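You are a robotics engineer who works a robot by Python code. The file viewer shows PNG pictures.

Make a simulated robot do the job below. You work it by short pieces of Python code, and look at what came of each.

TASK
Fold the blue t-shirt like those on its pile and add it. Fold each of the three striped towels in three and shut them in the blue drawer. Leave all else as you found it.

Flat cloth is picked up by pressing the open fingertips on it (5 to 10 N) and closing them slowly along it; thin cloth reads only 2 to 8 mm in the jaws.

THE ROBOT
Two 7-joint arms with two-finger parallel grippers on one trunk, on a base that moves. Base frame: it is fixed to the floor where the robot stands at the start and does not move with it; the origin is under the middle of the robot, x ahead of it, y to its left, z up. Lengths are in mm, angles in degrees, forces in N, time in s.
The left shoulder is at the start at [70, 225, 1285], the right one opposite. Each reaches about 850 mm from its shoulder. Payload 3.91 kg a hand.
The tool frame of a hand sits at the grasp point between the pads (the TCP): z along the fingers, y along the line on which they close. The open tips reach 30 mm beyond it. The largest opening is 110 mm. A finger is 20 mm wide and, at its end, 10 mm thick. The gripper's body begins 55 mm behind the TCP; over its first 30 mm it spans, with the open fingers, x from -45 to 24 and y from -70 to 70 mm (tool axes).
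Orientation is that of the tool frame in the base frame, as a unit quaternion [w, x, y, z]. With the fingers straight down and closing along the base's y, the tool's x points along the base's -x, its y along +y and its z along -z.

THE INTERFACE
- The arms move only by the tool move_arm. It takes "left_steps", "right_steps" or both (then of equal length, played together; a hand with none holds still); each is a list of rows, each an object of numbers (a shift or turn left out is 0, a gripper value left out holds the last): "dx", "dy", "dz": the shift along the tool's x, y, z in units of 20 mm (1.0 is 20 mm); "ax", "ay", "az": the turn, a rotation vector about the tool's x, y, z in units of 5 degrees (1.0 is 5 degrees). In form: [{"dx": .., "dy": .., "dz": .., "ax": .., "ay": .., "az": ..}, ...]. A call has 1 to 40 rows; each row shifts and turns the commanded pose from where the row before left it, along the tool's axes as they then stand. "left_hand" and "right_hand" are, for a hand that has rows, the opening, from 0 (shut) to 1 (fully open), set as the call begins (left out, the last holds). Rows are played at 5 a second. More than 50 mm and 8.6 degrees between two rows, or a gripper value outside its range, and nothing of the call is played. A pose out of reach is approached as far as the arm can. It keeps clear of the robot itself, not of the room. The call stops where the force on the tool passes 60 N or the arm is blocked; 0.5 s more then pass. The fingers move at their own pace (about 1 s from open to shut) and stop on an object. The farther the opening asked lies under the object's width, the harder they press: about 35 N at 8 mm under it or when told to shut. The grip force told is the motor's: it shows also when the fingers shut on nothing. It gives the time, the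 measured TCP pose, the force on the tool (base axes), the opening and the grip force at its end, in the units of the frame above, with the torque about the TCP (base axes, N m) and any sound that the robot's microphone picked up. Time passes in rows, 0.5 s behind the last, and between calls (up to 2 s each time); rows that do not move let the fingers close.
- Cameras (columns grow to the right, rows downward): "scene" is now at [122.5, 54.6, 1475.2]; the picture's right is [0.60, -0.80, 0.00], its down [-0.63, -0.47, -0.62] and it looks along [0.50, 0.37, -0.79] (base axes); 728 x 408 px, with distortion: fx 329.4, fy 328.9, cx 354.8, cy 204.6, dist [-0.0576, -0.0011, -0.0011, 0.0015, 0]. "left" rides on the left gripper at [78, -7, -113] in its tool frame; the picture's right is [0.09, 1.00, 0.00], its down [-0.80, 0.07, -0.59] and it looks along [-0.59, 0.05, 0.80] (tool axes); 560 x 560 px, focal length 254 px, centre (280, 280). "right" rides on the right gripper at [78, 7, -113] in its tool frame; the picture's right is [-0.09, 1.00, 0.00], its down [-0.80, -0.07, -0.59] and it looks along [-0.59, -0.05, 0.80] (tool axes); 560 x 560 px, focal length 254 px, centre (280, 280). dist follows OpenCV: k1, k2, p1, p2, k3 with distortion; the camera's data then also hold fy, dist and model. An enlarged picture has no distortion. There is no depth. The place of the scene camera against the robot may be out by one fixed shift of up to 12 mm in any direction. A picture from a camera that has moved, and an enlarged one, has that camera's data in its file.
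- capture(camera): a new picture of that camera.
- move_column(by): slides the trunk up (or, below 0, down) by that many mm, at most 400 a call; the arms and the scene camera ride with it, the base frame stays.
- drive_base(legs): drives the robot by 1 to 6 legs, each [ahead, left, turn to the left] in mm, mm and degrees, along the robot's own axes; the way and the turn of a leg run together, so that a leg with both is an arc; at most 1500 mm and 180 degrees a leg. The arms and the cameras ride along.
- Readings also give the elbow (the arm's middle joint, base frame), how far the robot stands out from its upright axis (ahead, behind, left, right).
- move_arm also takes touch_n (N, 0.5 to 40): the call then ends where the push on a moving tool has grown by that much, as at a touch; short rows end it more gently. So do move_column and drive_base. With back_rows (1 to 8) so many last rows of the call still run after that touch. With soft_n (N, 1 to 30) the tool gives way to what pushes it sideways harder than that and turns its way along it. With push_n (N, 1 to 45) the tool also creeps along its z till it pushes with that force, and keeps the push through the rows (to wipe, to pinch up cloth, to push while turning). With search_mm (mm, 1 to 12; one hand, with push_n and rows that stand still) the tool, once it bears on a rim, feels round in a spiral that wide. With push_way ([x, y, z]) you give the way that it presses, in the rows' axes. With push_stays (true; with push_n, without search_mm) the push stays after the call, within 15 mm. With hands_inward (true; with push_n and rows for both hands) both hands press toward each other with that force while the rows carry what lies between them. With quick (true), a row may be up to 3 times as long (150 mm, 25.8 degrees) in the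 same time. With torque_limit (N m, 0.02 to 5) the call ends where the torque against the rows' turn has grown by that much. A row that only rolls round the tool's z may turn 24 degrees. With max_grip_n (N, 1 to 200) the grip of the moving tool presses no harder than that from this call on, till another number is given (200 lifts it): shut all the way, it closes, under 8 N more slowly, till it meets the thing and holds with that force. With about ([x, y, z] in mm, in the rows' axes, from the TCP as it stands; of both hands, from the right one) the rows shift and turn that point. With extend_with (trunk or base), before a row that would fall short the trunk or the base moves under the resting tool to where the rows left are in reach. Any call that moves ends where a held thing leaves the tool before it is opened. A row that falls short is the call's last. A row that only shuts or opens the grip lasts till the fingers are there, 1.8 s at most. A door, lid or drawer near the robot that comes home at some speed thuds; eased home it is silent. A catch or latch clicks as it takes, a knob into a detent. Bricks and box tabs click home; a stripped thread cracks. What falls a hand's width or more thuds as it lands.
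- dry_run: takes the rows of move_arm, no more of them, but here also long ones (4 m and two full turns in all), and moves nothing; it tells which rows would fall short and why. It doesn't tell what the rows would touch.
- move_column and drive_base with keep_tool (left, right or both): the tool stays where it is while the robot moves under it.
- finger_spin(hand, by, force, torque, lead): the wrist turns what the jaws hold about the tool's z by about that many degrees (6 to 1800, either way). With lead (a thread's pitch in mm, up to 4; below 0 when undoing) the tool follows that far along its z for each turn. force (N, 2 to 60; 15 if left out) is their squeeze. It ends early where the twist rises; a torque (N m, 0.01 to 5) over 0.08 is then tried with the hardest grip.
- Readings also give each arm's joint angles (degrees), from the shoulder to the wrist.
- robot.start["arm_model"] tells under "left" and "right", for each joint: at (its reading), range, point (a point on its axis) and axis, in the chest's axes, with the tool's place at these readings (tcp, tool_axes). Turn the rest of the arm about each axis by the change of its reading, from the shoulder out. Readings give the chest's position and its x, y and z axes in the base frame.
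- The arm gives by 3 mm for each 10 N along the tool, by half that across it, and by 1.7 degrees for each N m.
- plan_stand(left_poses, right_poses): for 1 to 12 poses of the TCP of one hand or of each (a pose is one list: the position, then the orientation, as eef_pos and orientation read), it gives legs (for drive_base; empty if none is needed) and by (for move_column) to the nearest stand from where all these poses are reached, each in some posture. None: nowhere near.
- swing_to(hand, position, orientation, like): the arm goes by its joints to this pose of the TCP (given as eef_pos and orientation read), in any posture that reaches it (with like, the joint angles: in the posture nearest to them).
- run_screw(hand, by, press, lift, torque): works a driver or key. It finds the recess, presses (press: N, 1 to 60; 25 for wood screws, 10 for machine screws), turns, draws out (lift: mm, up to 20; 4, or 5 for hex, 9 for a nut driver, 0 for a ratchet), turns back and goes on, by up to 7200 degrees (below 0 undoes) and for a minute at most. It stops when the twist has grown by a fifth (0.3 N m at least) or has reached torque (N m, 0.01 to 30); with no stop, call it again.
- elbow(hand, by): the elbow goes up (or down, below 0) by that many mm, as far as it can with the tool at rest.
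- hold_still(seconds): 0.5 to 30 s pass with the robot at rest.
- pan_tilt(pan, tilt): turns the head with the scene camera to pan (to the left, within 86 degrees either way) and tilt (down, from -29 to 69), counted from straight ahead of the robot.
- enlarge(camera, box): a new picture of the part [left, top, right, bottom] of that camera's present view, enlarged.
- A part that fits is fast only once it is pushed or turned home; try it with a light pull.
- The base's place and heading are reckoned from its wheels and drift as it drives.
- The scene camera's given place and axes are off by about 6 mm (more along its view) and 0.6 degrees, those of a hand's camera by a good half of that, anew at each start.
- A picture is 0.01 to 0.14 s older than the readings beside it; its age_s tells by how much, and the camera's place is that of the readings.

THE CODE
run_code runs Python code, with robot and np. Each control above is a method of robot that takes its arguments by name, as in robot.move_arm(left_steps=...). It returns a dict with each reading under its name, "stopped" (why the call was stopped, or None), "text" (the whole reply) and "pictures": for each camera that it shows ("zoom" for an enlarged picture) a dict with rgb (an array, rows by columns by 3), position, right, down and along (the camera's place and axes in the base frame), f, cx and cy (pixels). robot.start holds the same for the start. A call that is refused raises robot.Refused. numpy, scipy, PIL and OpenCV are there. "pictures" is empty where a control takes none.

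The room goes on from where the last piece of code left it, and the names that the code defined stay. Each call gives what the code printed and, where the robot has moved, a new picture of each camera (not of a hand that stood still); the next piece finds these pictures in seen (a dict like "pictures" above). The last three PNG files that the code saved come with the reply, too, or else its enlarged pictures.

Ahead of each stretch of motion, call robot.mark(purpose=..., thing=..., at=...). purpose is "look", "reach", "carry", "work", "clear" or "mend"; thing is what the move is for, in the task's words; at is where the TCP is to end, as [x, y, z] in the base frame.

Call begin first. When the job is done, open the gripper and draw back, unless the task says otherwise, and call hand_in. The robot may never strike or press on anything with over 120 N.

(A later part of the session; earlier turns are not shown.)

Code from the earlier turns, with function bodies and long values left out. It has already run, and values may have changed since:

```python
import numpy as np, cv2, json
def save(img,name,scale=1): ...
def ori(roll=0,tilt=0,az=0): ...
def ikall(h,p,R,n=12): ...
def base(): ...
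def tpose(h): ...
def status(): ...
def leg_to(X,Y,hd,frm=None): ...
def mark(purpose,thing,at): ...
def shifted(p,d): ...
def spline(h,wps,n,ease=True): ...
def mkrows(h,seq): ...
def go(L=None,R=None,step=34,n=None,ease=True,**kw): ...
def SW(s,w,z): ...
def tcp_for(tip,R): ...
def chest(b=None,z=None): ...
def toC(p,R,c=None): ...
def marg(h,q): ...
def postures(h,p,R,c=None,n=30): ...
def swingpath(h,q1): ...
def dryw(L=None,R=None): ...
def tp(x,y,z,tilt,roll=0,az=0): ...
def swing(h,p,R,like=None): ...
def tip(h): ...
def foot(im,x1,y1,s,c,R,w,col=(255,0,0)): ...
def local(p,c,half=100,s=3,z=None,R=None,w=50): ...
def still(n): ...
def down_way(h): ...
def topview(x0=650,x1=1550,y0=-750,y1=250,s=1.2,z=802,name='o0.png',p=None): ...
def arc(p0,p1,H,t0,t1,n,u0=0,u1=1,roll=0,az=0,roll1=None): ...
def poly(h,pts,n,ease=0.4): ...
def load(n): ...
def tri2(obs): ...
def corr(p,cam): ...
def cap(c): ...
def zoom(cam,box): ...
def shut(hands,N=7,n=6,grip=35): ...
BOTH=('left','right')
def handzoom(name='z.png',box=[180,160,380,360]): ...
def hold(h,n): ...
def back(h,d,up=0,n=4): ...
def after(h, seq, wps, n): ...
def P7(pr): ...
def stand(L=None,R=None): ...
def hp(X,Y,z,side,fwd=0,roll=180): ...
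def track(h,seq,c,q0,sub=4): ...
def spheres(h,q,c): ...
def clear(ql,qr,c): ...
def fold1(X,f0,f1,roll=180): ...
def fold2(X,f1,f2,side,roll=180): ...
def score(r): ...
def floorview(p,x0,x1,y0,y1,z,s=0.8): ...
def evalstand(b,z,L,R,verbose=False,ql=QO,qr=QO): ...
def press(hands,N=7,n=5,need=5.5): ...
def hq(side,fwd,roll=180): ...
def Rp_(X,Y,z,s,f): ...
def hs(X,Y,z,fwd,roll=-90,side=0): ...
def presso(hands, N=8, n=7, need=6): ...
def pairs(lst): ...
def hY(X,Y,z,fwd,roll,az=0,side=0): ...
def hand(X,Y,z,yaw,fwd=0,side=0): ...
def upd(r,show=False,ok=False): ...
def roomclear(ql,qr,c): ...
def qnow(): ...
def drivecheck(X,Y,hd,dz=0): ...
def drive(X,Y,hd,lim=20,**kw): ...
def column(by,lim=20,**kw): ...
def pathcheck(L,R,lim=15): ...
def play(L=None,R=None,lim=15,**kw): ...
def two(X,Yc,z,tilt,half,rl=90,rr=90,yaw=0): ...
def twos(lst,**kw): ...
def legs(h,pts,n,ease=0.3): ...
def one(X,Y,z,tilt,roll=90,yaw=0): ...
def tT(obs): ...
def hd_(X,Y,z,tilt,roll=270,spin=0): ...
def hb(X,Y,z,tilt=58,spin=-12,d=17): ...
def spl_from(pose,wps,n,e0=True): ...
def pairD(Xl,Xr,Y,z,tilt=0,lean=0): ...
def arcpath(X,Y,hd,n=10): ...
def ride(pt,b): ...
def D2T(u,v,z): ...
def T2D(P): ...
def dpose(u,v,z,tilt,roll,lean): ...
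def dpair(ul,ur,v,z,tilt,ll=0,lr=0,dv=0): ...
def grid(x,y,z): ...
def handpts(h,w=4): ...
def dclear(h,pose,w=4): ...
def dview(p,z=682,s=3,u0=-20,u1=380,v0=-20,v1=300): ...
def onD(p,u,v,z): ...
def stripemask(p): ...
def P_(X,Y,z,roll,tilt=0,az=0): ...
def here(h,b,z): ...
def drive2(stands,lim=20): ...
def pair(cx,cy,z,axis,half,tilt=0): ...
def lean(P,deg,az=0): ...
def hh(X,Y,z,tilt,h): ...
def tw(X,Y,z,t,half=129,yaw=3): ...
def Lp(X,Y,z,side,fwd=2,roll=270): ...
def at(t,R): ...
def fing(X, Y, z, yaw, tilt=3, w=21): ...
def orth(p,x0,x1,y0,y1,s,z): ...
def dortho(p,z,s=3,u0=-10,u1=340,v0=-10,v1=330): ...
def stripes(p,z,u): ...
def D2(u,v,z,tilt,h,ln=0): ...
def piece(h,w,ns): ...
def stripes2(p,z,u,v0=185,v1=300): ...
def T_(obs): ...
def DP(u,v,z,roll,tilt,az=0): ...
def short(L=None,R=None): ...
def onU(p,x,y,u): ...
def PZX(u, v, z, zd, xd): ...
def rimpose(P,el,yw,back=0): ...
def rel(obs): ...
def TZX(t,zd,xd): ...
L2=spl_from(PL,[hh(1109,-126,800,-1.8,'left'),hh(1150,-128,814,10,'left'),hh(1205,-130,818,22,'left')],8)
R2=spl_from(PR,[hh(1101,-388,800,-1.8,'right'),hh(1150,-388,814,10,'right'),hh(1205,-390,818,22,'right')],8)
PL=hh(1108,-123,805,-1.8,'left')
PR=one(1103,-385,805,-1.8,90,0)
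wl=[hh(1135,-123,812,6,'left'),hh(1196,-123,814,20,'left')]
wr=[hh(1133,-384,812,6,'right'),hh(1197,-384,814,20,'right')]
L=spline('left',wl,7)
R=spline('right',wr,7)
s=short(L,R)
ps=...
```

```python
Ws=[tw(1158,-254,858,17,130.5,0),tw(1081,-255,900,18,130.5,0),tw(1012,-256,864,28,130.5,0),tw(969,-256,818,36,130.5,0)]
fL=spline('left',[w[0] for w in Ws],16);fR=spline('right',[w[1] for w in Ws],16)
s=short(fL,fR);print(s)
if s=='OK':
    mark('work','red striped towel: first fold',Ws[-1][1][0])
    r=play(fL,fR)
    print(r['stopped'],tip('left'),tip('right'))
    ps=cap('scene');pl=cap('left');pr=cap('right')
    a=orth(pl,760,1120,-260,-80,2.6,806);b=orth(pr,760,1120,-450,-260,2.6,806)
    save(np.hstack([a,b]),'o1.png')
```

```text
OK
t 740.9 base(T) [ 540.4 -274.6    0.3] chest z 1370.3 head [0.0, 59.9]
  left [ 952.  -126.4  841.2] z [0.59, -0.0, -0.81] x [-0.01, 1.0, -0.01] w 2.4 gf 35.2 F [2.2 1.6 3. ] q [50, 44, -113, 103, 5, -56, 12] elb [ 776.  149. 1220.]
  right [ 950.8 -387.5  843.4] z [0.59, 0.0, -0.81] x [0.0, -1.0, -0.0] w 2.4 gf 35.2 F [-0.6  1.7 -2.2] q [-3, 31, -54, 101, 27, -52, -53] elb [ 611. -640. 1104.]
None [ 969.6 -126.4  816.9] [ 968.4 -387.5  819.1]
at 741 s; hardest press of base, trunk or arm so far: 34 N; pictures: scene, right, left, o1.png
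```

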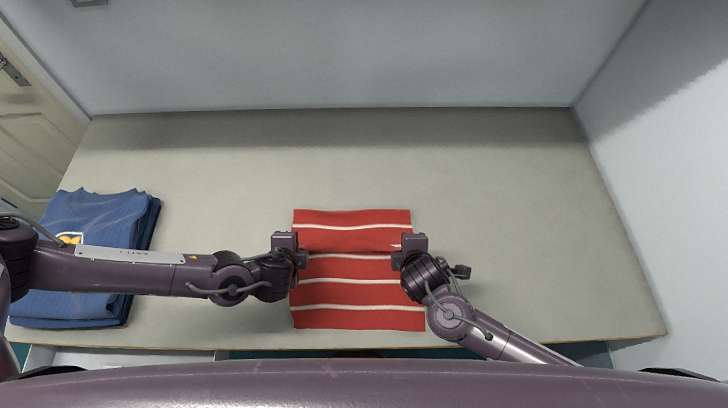

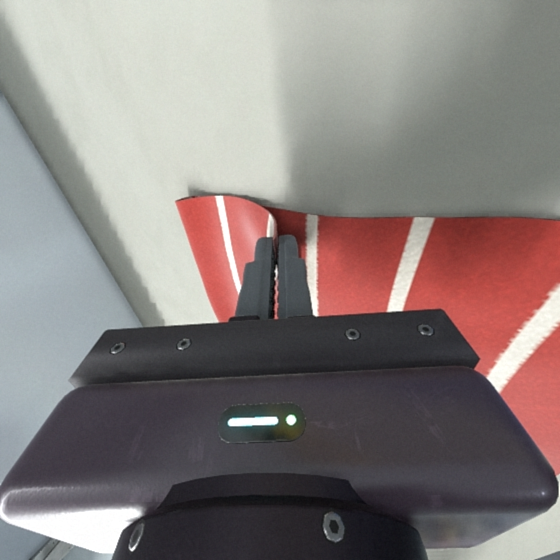

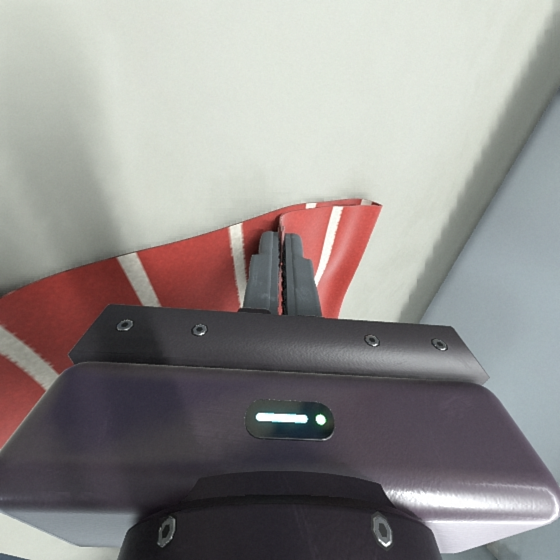

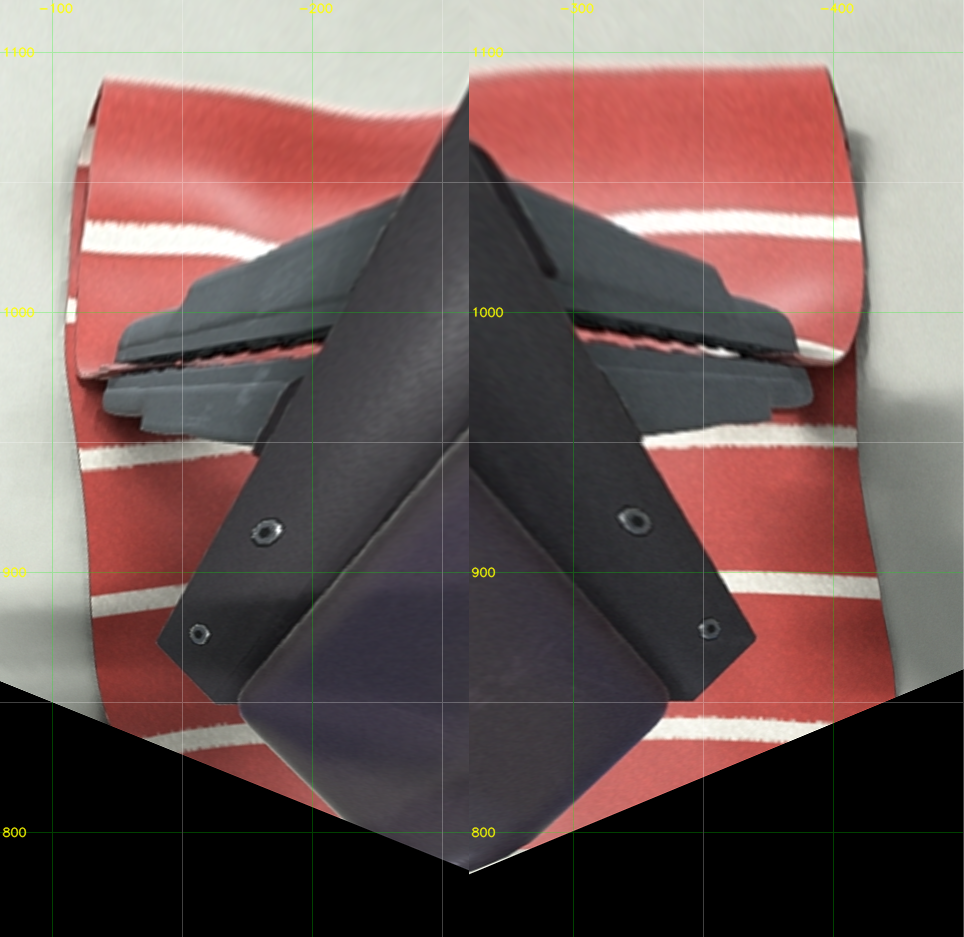

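```python
W0=tw(969,-257,817,36,130.5,0);W1=tw(933,-257,817,36,130.5,0);W2=tw(880,-265,850,22,130,0)
H=[hh(792,-150,834,1.8,'left'),hh(790,-404,834,1.8,'right')]
L=hold('left',1)+spline('left',[W0[0]],3)+spl_from(W0[0],[W1[0],W2[0],H[0]],13)
R=hold('right',1)+spline('right',[W0[1]],3)+spl_from(W0[1],[W1[1],W2[1],H[1]],13)
s=short(L,R);print(s)
if s=='OK':
    mark('clear','red striped towel',W2[1][0])
    play(L[:10],R[:10],lg=0.19,rg=0.19,show=False)
    mark('reach','red striped towel: near corners',H[1][0])
    r=play(L[10:],R[10:],lg=0.365,rg=0.365)
    ps=cap('scene');pl=cap('left');pr=cap('right')
    save(np.hstack([local(pl,(810,-165),70,5,803),local(pr,(810,-390),70,5,803)]),'o1.png')
    topview(700,1150,-520,-20,2,804,'o0.png',p=ps)
```

```text
OK
t 746.0 base(T) [ 540.4 -274.6    0.3] chest z 1370.2 head [0.0, 59.9]
  left [ 790.1 -150.6  863.8] z [0.03, 0.0, -1.0] x [0.01, 1.0, 0.0] w 40.4 gf 0.1 F [0.8 1.2 2.2] q [30, 42, -79, 113, -72, -52, 56] elb [ 728.  139. 1169.]
  right [ 788.8 -404.   864.1] z [0.03, 0.0, -1.0] x [0.0, -1.0, -0.0] w 40.4 gf 0.0 F [0.6 1.5 0.6] q [-32, 18, -25, 120, 1, -82, -60] elb [ 475. -585. 1117.]
at 746 s; hardest press of base, trunk or arm so far: 34 N; pictures: scene, right, left, o1.png, o0.png
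```

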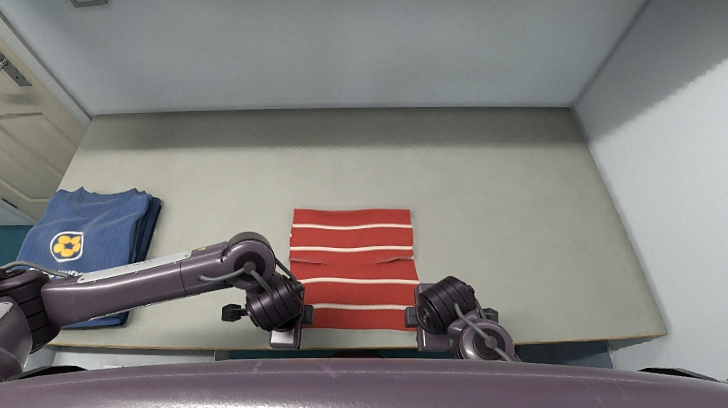

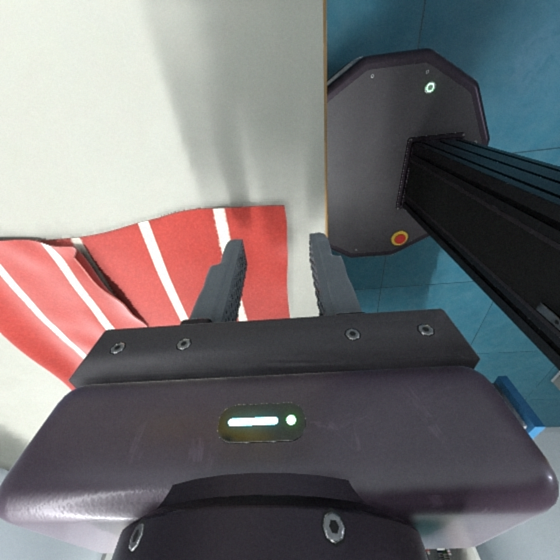

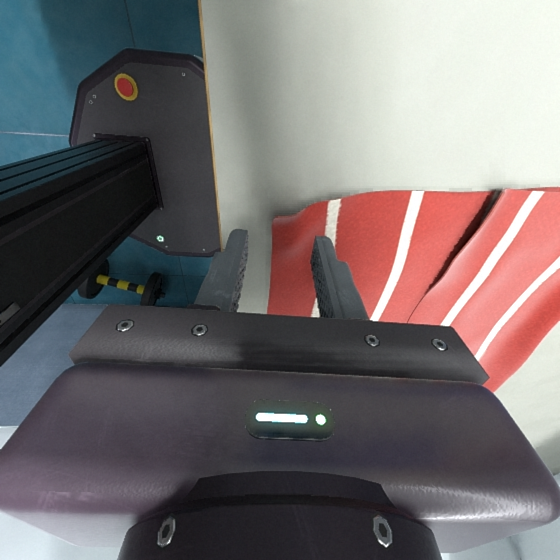

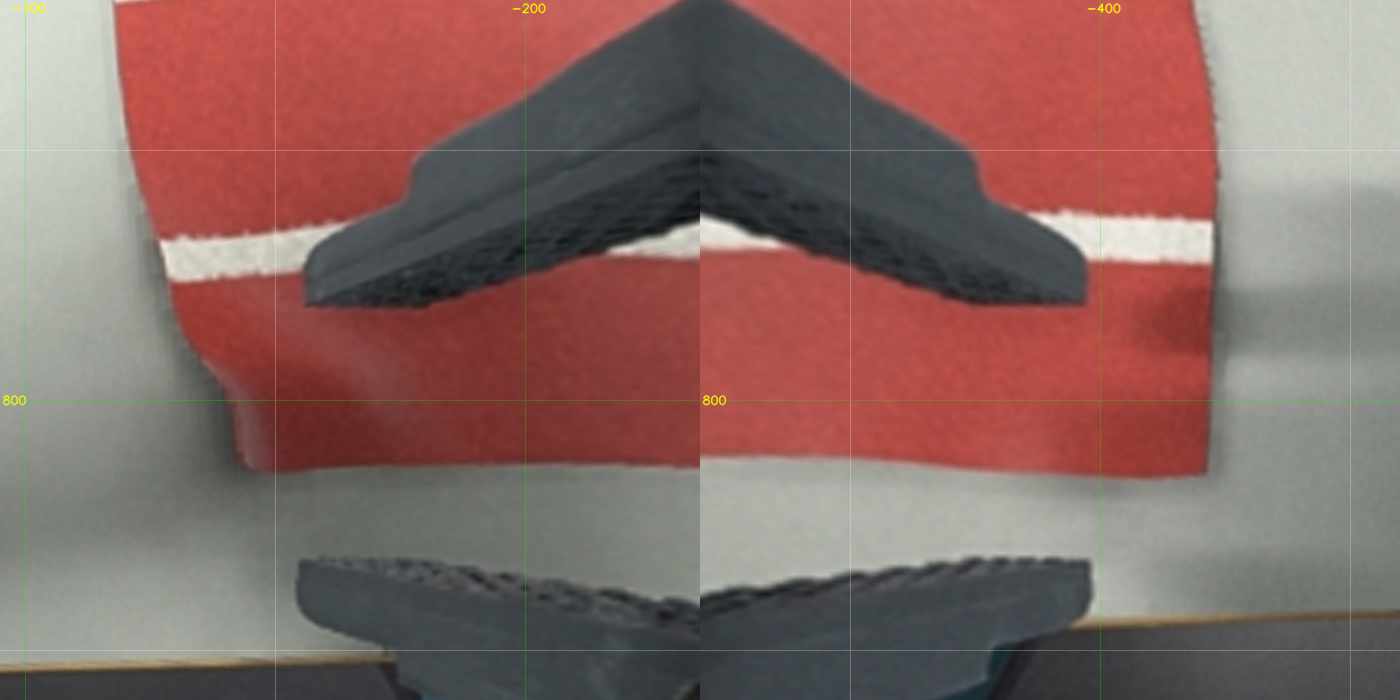

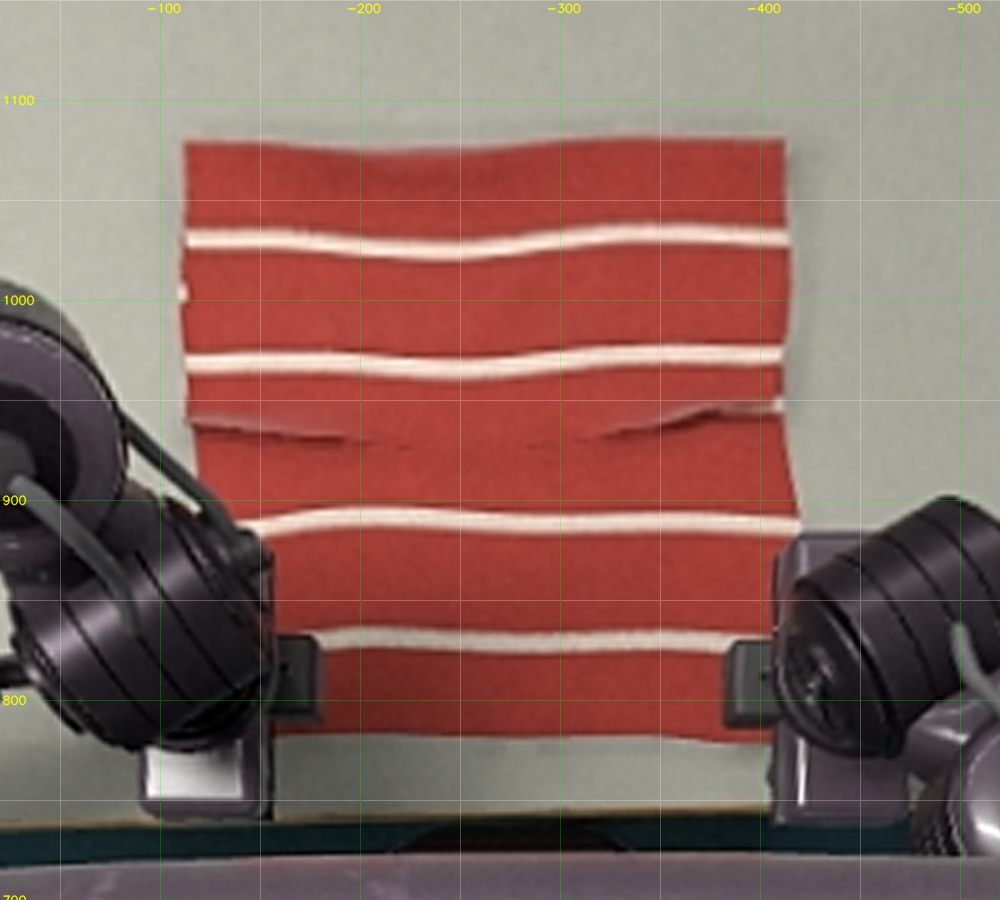

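```python
PL=hh(795,-156,805,1.8,'left');PR=hh(793,-405,805,1.8,'right')
mark('reach','red striped towel: near corners',PR[0])
go([PL],[PR],n=4,show=False)
print(tip('left'),tip('right'))
presso(BOTH,8,6,6)
upd(robot.move_arm(left_steps=still(6),right_steps=still(6),left_hand=0,right_hand=0,push_n=7,max_grip_n=45),True)
print(tip('left'),tip('right'))
handzoom()
ps=cap('scene');topview(700,1150,-520,-20,2,804,'o0.png',p=ps)
```

```text
[ 795.3 -155.9  805.1] [ 793.2 -404.6  805.5]
press [8.0, 8.6] [array([ 795.6, -156.1,  800.9]), array([ 793.9, -405. ,  801. ])] [[0.08, 0.46, 0.09], [-0.34, -0.19, -0.03]]
t 750.6 base(T) [ 540.3 -274.7    0.3] chest z 1370.2 head [0.0, 59.9]
  left [ 795.8 -156.4  831.4] z [0.03, -0.01, -1.0] x [-0.01, 1.0, -0.01] w 2.2 gf 35.2 F [ 2.2 -2.4  7.2] q [29, 41, -81, 107, -62, -52, 47] elb [ 725.  134. 1163.]
  right [ 794.  -404.6  831.5] z [0.04, -0.0, -1.0] x [-0.0, -1.0, 0.0] w 1.9 gf 35.1 F [-0.9  0.9  8.1] q [-30, 17, -26, 113, 1, -77, -60] elb [ 484. -582. 1111.]
[ 796.8 -156.6  801.4] [ 795.1 -404.6  801.5]
at 751 s; hardest press of base, trunk or arm so far: 34 N; pictures: scene, right, left, z.png, o0.png
```

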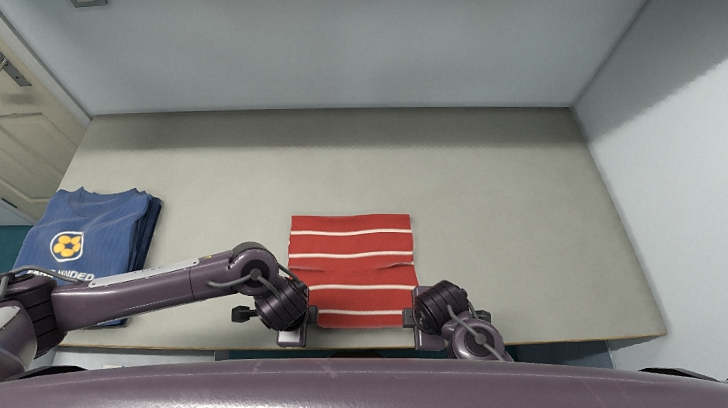

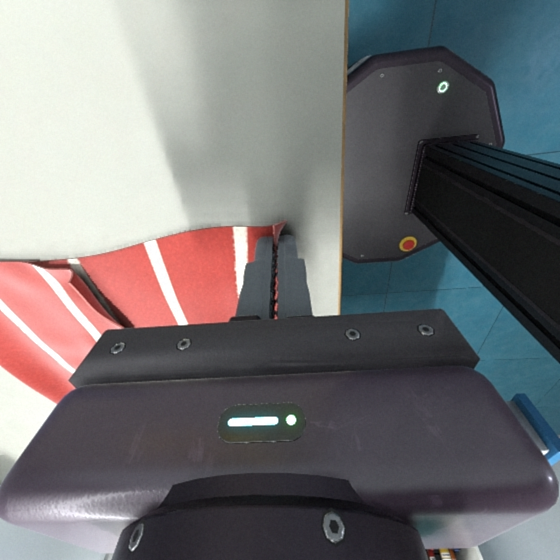

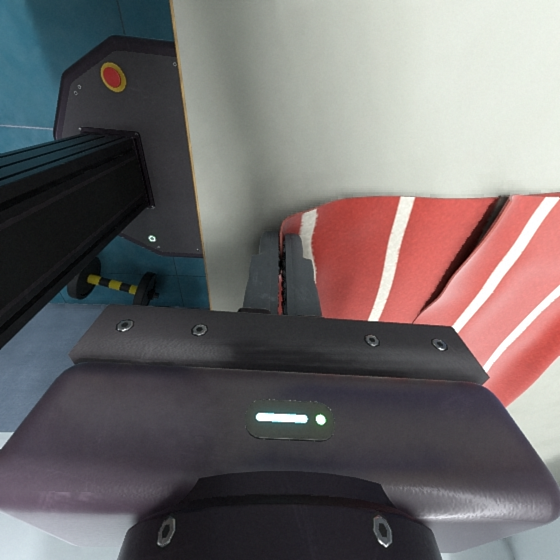

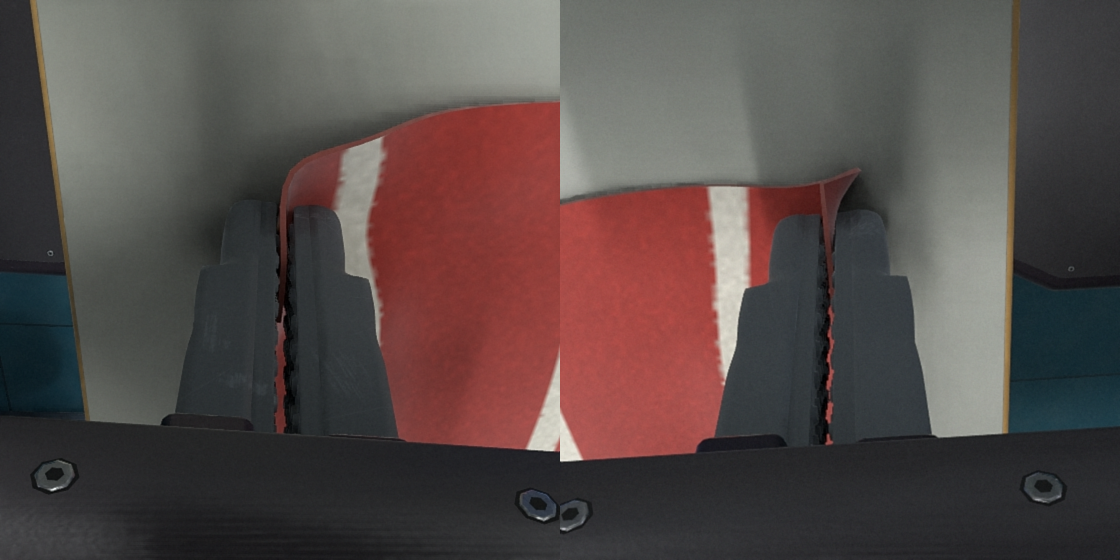

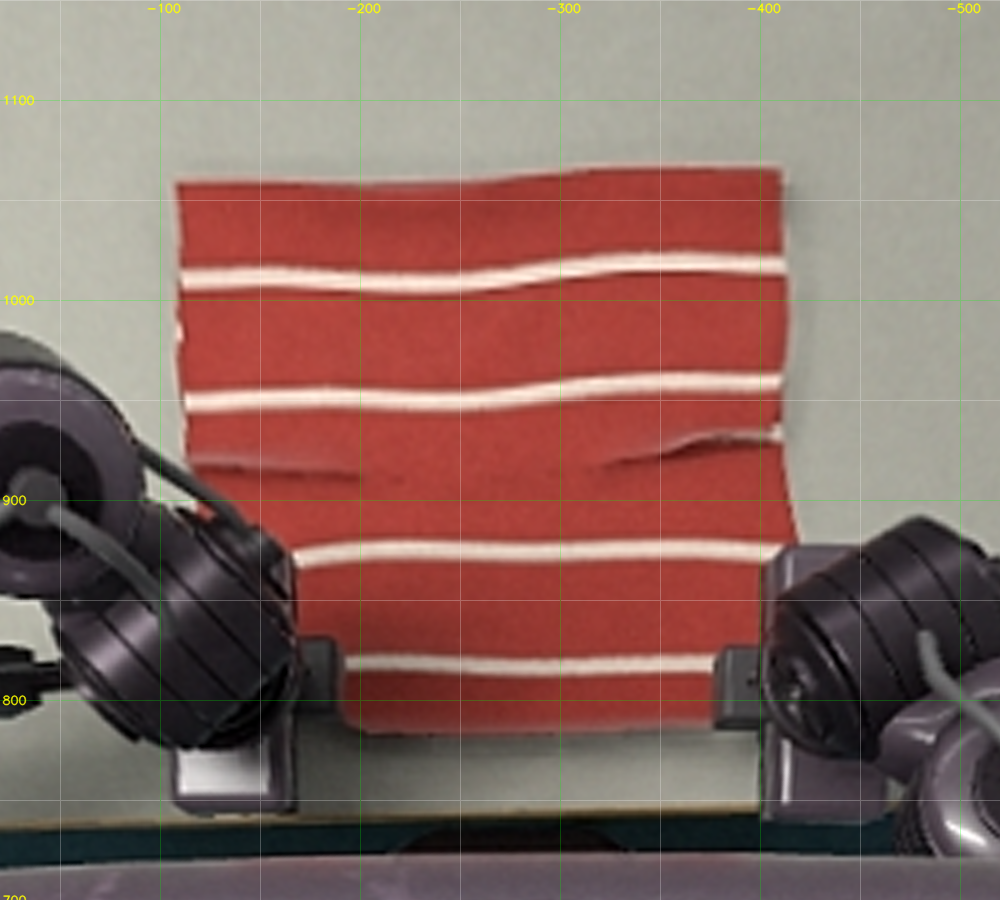

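```python
for tl_ in (-32,-26,-20,-15):
    Ws=[tw(836,-278,853,-4,125,0.5),tw(911,-272,900,-12,126,1),tw(980,-268,866,tl_*0.75,126.5,1.5),tw(1020,-265.5,820,tl_,126.5,1.5)]
    fL=spline('left',[w[0] for w in Ws],16);fR=spline('right',[w[1] for w in Ws],16)
    W1=tw(1054,-265.5,818,tl_*0.7,126.5,1.5)
    print(tl_,short(fL+spl_from(Ws[-1][0],[W1[0]],3),fR+spl_from(Ws[-1][1],[W1[1]],3)))
```

```text
-32 OK
-26 OK
-20 OK
-15 OK
at 751 s; hardest press of base, trunk or arm so far: 34 N; pictures: scene
```

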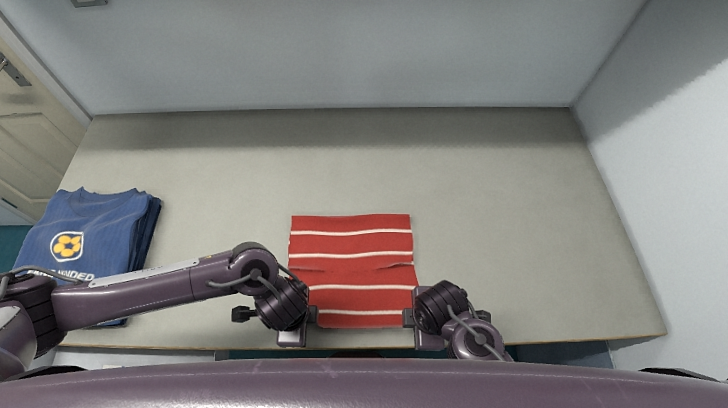

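```python
tl_=-30
Ws=[tw(836,-278,853,-4,125,0.5),tw(911,-272,900,-12,126,1),tw(980,-268,866,tl_*0.75,126.5,1.5),tw(1020,-265.5,821,tl_,126.5,1.5)]
fL=spline('left',[w[0] for w in Ws],16);fR=spline('right',[w[1] for w in Ws],16)
mark('work','red striped towel: second fold',Ws[-1][1][0])
r=play(fL,fR)
print(r['stopped'],tip('left'),tip('right'))
ps=cap('scene');pl=cap('left');pr=cap('right')
a=orth(pl,870,1110,-260,-80,3.5,808);b=orth(pr,870,1110,-450,-260,3.5,808)
save(np.hstack([a,b]),'o1.png')
handzoom('z.png',[150,150,410,400])
```

```text
t 756.6 base(T) [ 540.4 -274.6    0.3] chest z 1369.9 head [0.0, 59.9]
  left [1032.3 -138.7  844. ] z [-0.5, -0.01, -0.87] x [-0.02, 1.0, 0.0] w 2.2 gf 35.3 F [-1.3 -2.5  4.3] q [33, -7, -1, 40, -11, -103, -72] elb [ 787.  -87. 1131.]
  right [1039.  -390.4  841.9] z [-0.51, -0.02, -0.86] x [0.03, -1.0, 0.0] w 1.9 gf 34.5 F [-1.8  4.7  1.5] q [36, -8, -4, 36, -4, -102, -78] elb [ 801. -453. 1140.]
None [1017.3 -138.9  818. ] [1023.8 -390.9  816. ]
at 757 s; hardest press of base, trunk or arm so far: 34 N; pictures: scene, right, left, o1.png, z.png
```

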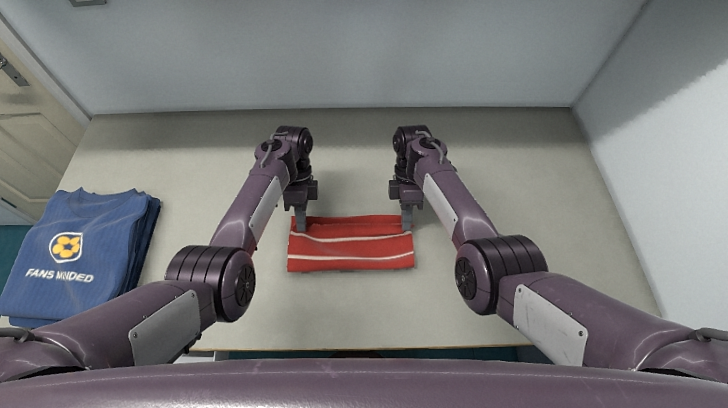

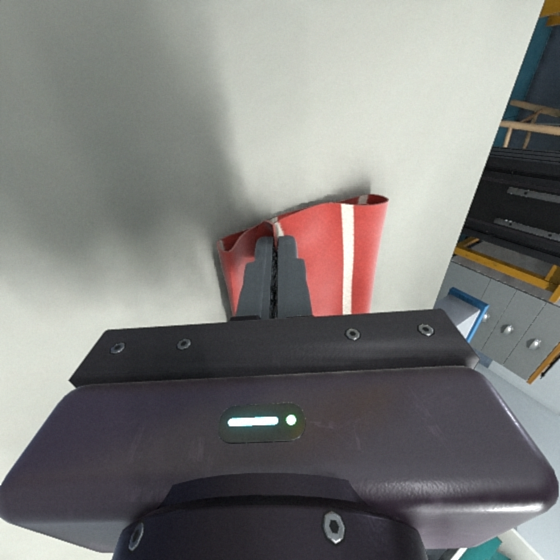

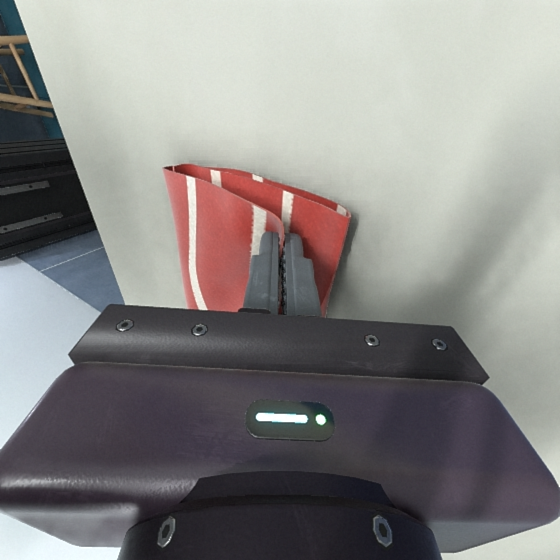

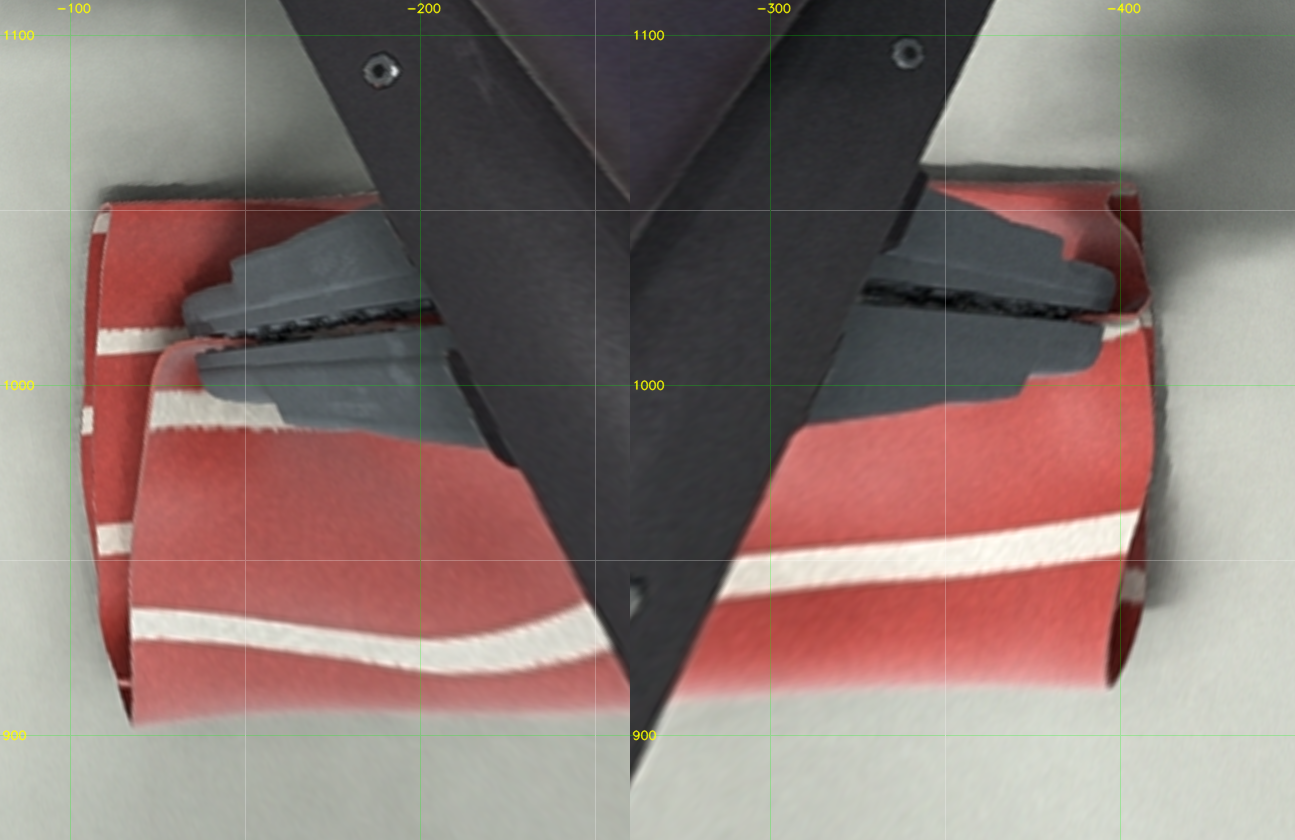

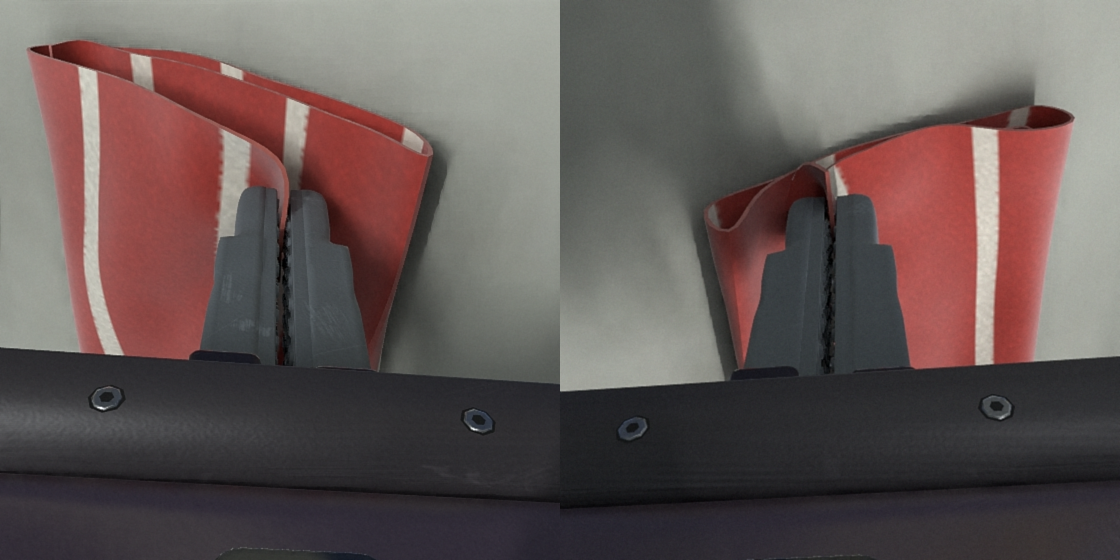

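```python
W0=tw(1021,-265,824,-30,126,1.5);W1=tw(1054,-265,824,-24,126,1.5);W2=tw(1062,-262,845,-14,122,1.5);H=tw(1042,-258,848,-4,117,1.5)
L=hold('left',1)+spline('left',[W0[0]],3)+spl_from(W0[0],[W1[0],W2[0],H[0]],10)
R=hold('right',1)+spline('right',[W0[1]],3)+spl_from(W0[1],[W1[1],W2[1],H[1]],10)
s=short(L,R);print(s)
if s=='OK':
    mark('clear','red striped towel',H[1][0])
    r=play(L,R,lg=0.19,rg=0.19)
    ps=cap('scene');pl=cap('left');pr=cap('right')
    a=orth(pl,870,1110,-260,-80,3.5,808);b=orth(pr,870,1110,-450,-260,3.5,808)
    save(np.hstack([a,b]),'o1.png')
    z=zoom('scene',[270,190,430,290]);save(z['rgb'],'z2.png',1.5)
```

```text
OK
t 760.4 base(T) [ 540.4 -274.6    0.3] chest z 1369.9 head [0.0, 59.9]
  left [1039.9 -140.4  878.1] z [-0.07, 0.0, -1.0] x [-0.03, 1.0, 0.0] w 21.1 gf 0.1 F [2.3 1.6 2.5] q [14, -4, -8, 77, -14, -95, -66] elb [ 698.  -72. 1084.]
  right [1045.4 -375.8  878.9] z [-0.07, -0.0, -1.0] x [0.03, -1.0, -0.0] w 20.8 gf 0.1 F [-0.9  1.4 -0.8] q [15, -5, -13, 75, -5, -94, -72] elb [ 707. -470. 1086.]
at 760 s; hardest press of base, trunk or arm so far: 34 N; pictures: scene, right, left, o1.png, z2.png
```

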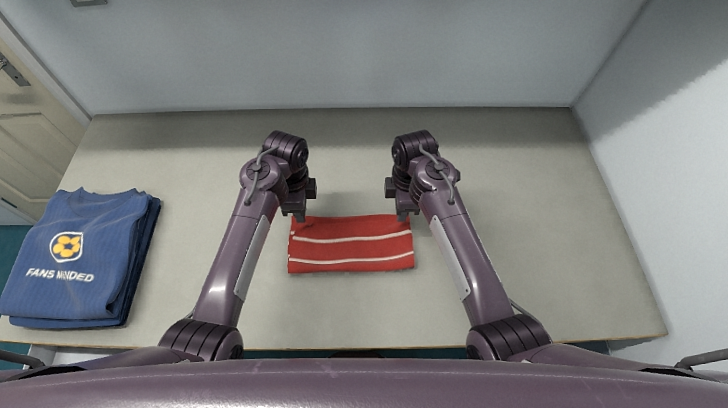

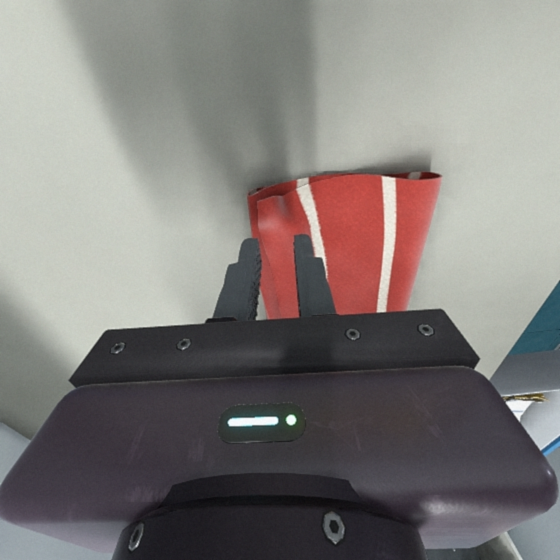

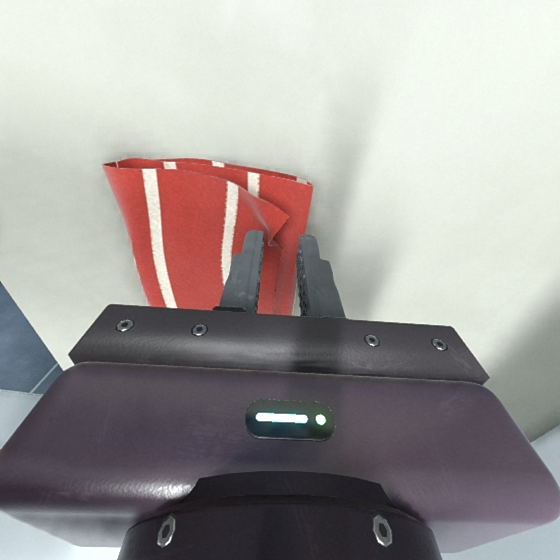

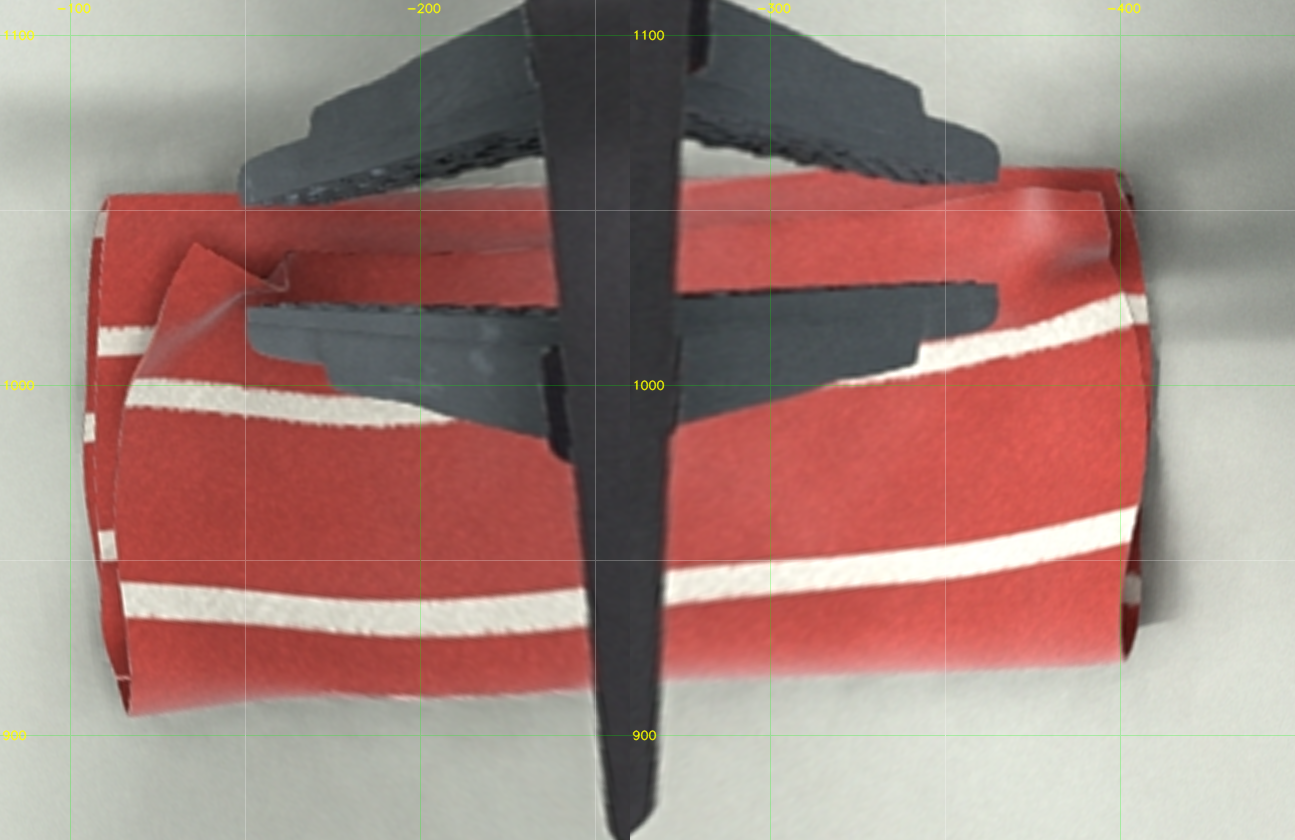

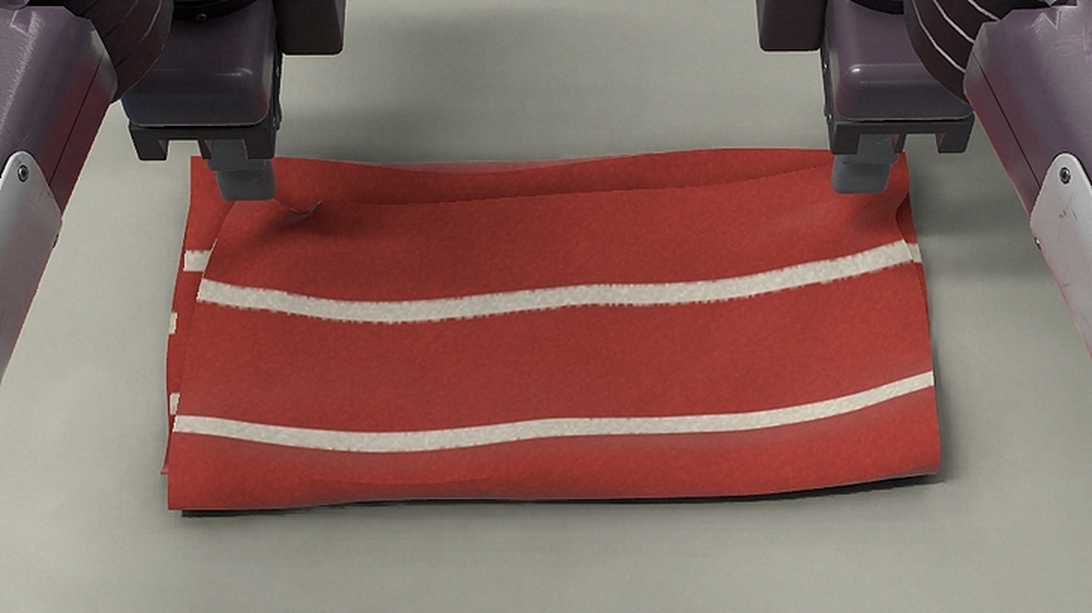

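```python
G=[hh(1036,-146,809,-3.5,'left'),hh(1044,-376,809,-3.5,'right')]
G=[one(1036,-146,809,-3.5,270,1.5),one(1044,-376,809,-3.5,90,1.5)]
M=[one(1037,-145,834,-3.5,270,1.5),one(1044,-376,834,-3.5,90,1.5)]
mark('reach','red striped towel',G[1][0])
L=hold('left',1)+spline('left',[M[0],G[0]],6);R=hold('right',1)+spline('right',[M[1],G[1]],6)
r=play(L,R,lg=0.42,rg=0.42)
print(tip('left'),tip('right'))
pl=cap('left');pr=cap('right')
save(np.hstack([local(pl,(1025,-150),70,5,805),local(pr,(1025,-375),70,5,805)]),'o1.png')
```

```text
t 763.2 base(T) [ 540.4 -274.6    0.3] chest z 1369.9 head [0.0, 59.9]
  left [1038.3 -145.6  839. ] z [-0.07, -0.0, -1.0] x [-0.03, 1.0, 0.0] w 46.2 gf 0.0 F [ 0.7 -0.1  3.1] q [14, -3, -10, 70, -13, -88, -65] elb [ 701.  -67. 1084.]
  right [1046.1 -375.7  839. ] z [-0.07, -0.0, -1.0] x [0.03, -1.0, -0.0] w 45.9 gf 0.0 F [-1.7  1.4  0.8] q [16, -4, -13, 68, -6, -88, -72] elb [ 713. -472. 1088.]
[1036.3 -145.6  809.1] [1044.1 -375.7  809.1]
at 763 s; hardest press of base, trunk or arm so far: 34 N; pictures: scene, right, left, o1.png
```

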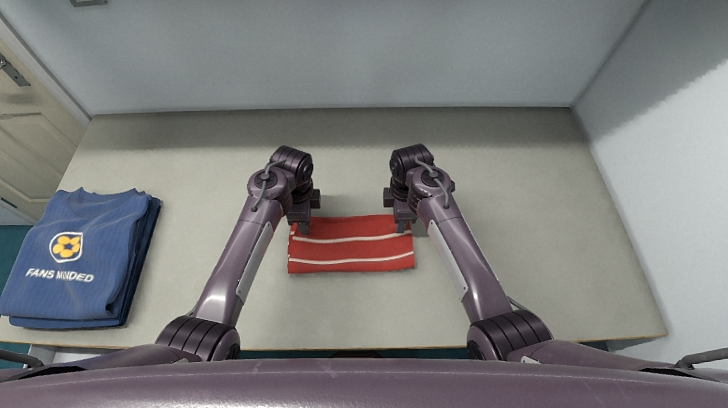

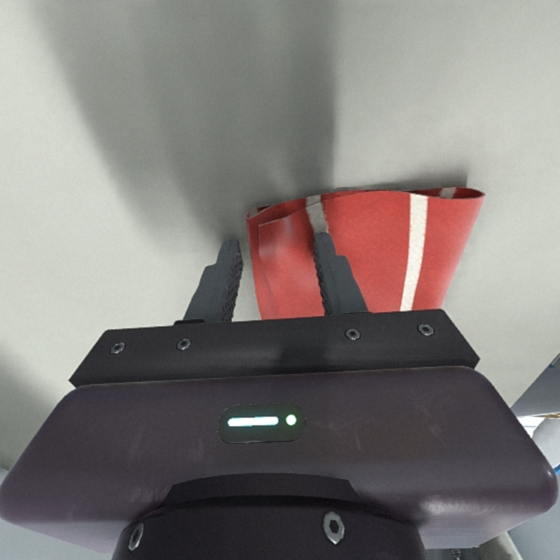

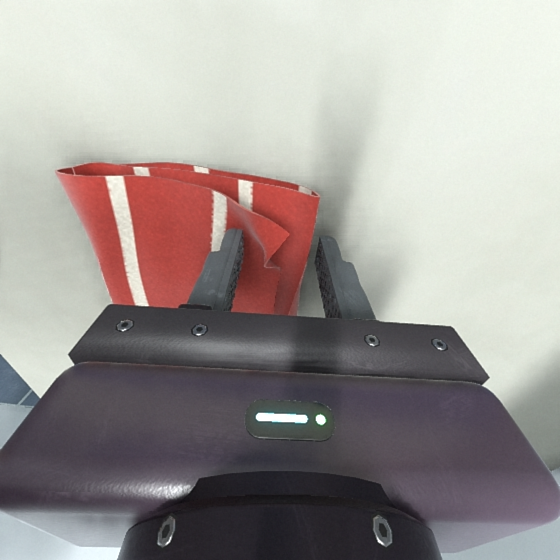

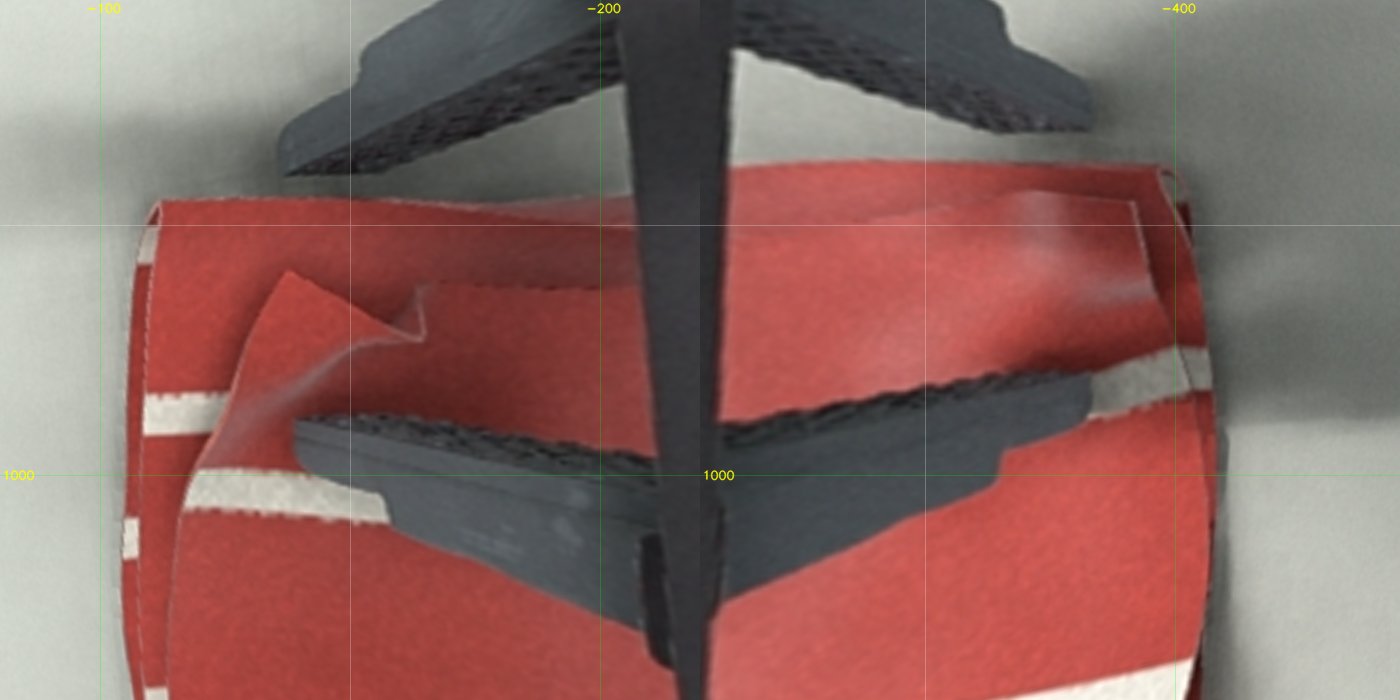

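```python
status()
```

```text
t 763.2 base(T) [ 540.4 -274.6    0.3] chest z 1369.9 head [0.0, 59.9]
  left [1038.3 -145.6  839. ] z [-0.07, -0.0, -1.0] x [-0.03, 1.0, 0.0] w 46.2 gf 0.0 F [ 0.7 -0.1  3.1] q [14, -3, -10, 70, -13, -88, -65] elb [ 701.  -67. 1084.]
  right [1046.1 -375.7  839. ] z [-0.07, -0.0, -1.0] x [0.03, -1.0, -0.0] w 45.9 gf 0.0 F [-1.7  1.4  0.8] q [16, -4, -13, 68, -6, -88, -72] elb [ 713. -472. 1088.]
at 763 s; hardest press of base, trunk or arm so far: 34 N; pictures: none, as the robot has not moved
```

```python
mark('reach','red striped towel',[1040,-260,800])
press(BOTH,8,5,6)
shut(BOTH,7,6,45)
status()
handzoom('z.png',[160,140,400,380])
```

```text
press [3.3, 8.9] [array([1035.2, -145.7,  803.1]), array([1043. , -376.1,  801.9])]
press [8.0, 8.5] [array([1035.9, -145.6,  802.1]), array([1043. , -376.1,  801.9])]
t 771.7 base(T) [ 540.4 -274.6    0.3] chest z 1369.9 head [0.0, 59.9]
  left [1037.  -145.2  841.7] z [-0.06, -0.0, -1.0] x [-0.03, 1.0, 0.0] w 3.6 gf 34.9 F [ 0.5 -0.7  6.4] q [14, -3, -10, 71, -14, -88, -65] elb [ 699.  -67. 1084.]
  right [1046.2 -374.6  832.7] z [-0.05, -0.01, -1.0] x [0.03, -1.0, 0.01] w 6.3 gf 7.8 F [-0.1  2.6  7.1] q [16, -4, -14, 66, -5, -86, -71] elb [ 713. -473. 1088.]
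left tip [1035.1 -145.2  811.8]
right tip [1044.6 -374.8  802.7]
t 771.7 base(T) [ 540.4 -274.6    0.3] chest z 1369.9 head [0.0, 59.9]
  left [1037.  -145.2  841.7] z [-0.06, -0.0, -1.0] x [-0.03, 1.0, 0.0] w 3.6 gf 34.9 F [ 0.5 -0.7  6.4] q [14, -3, -10, 71, -14, -88, -65] elb [ 699.  -67. 1084.]
  right [1046.2 -374.6  832.7] z [-0.05, -0.01, -1.0] x [0.03, -1.0, 0.01] w 6.3 gf 7.8 F [-0.1  2.6  7.1] q [16, -4, -14, 66, -5, -86, -71] elb [ 713. -473. 1088.]
at 772 s; hardest press of base, trunk or arm so far: 34 N; pictures: scene, right, left, z.png
```

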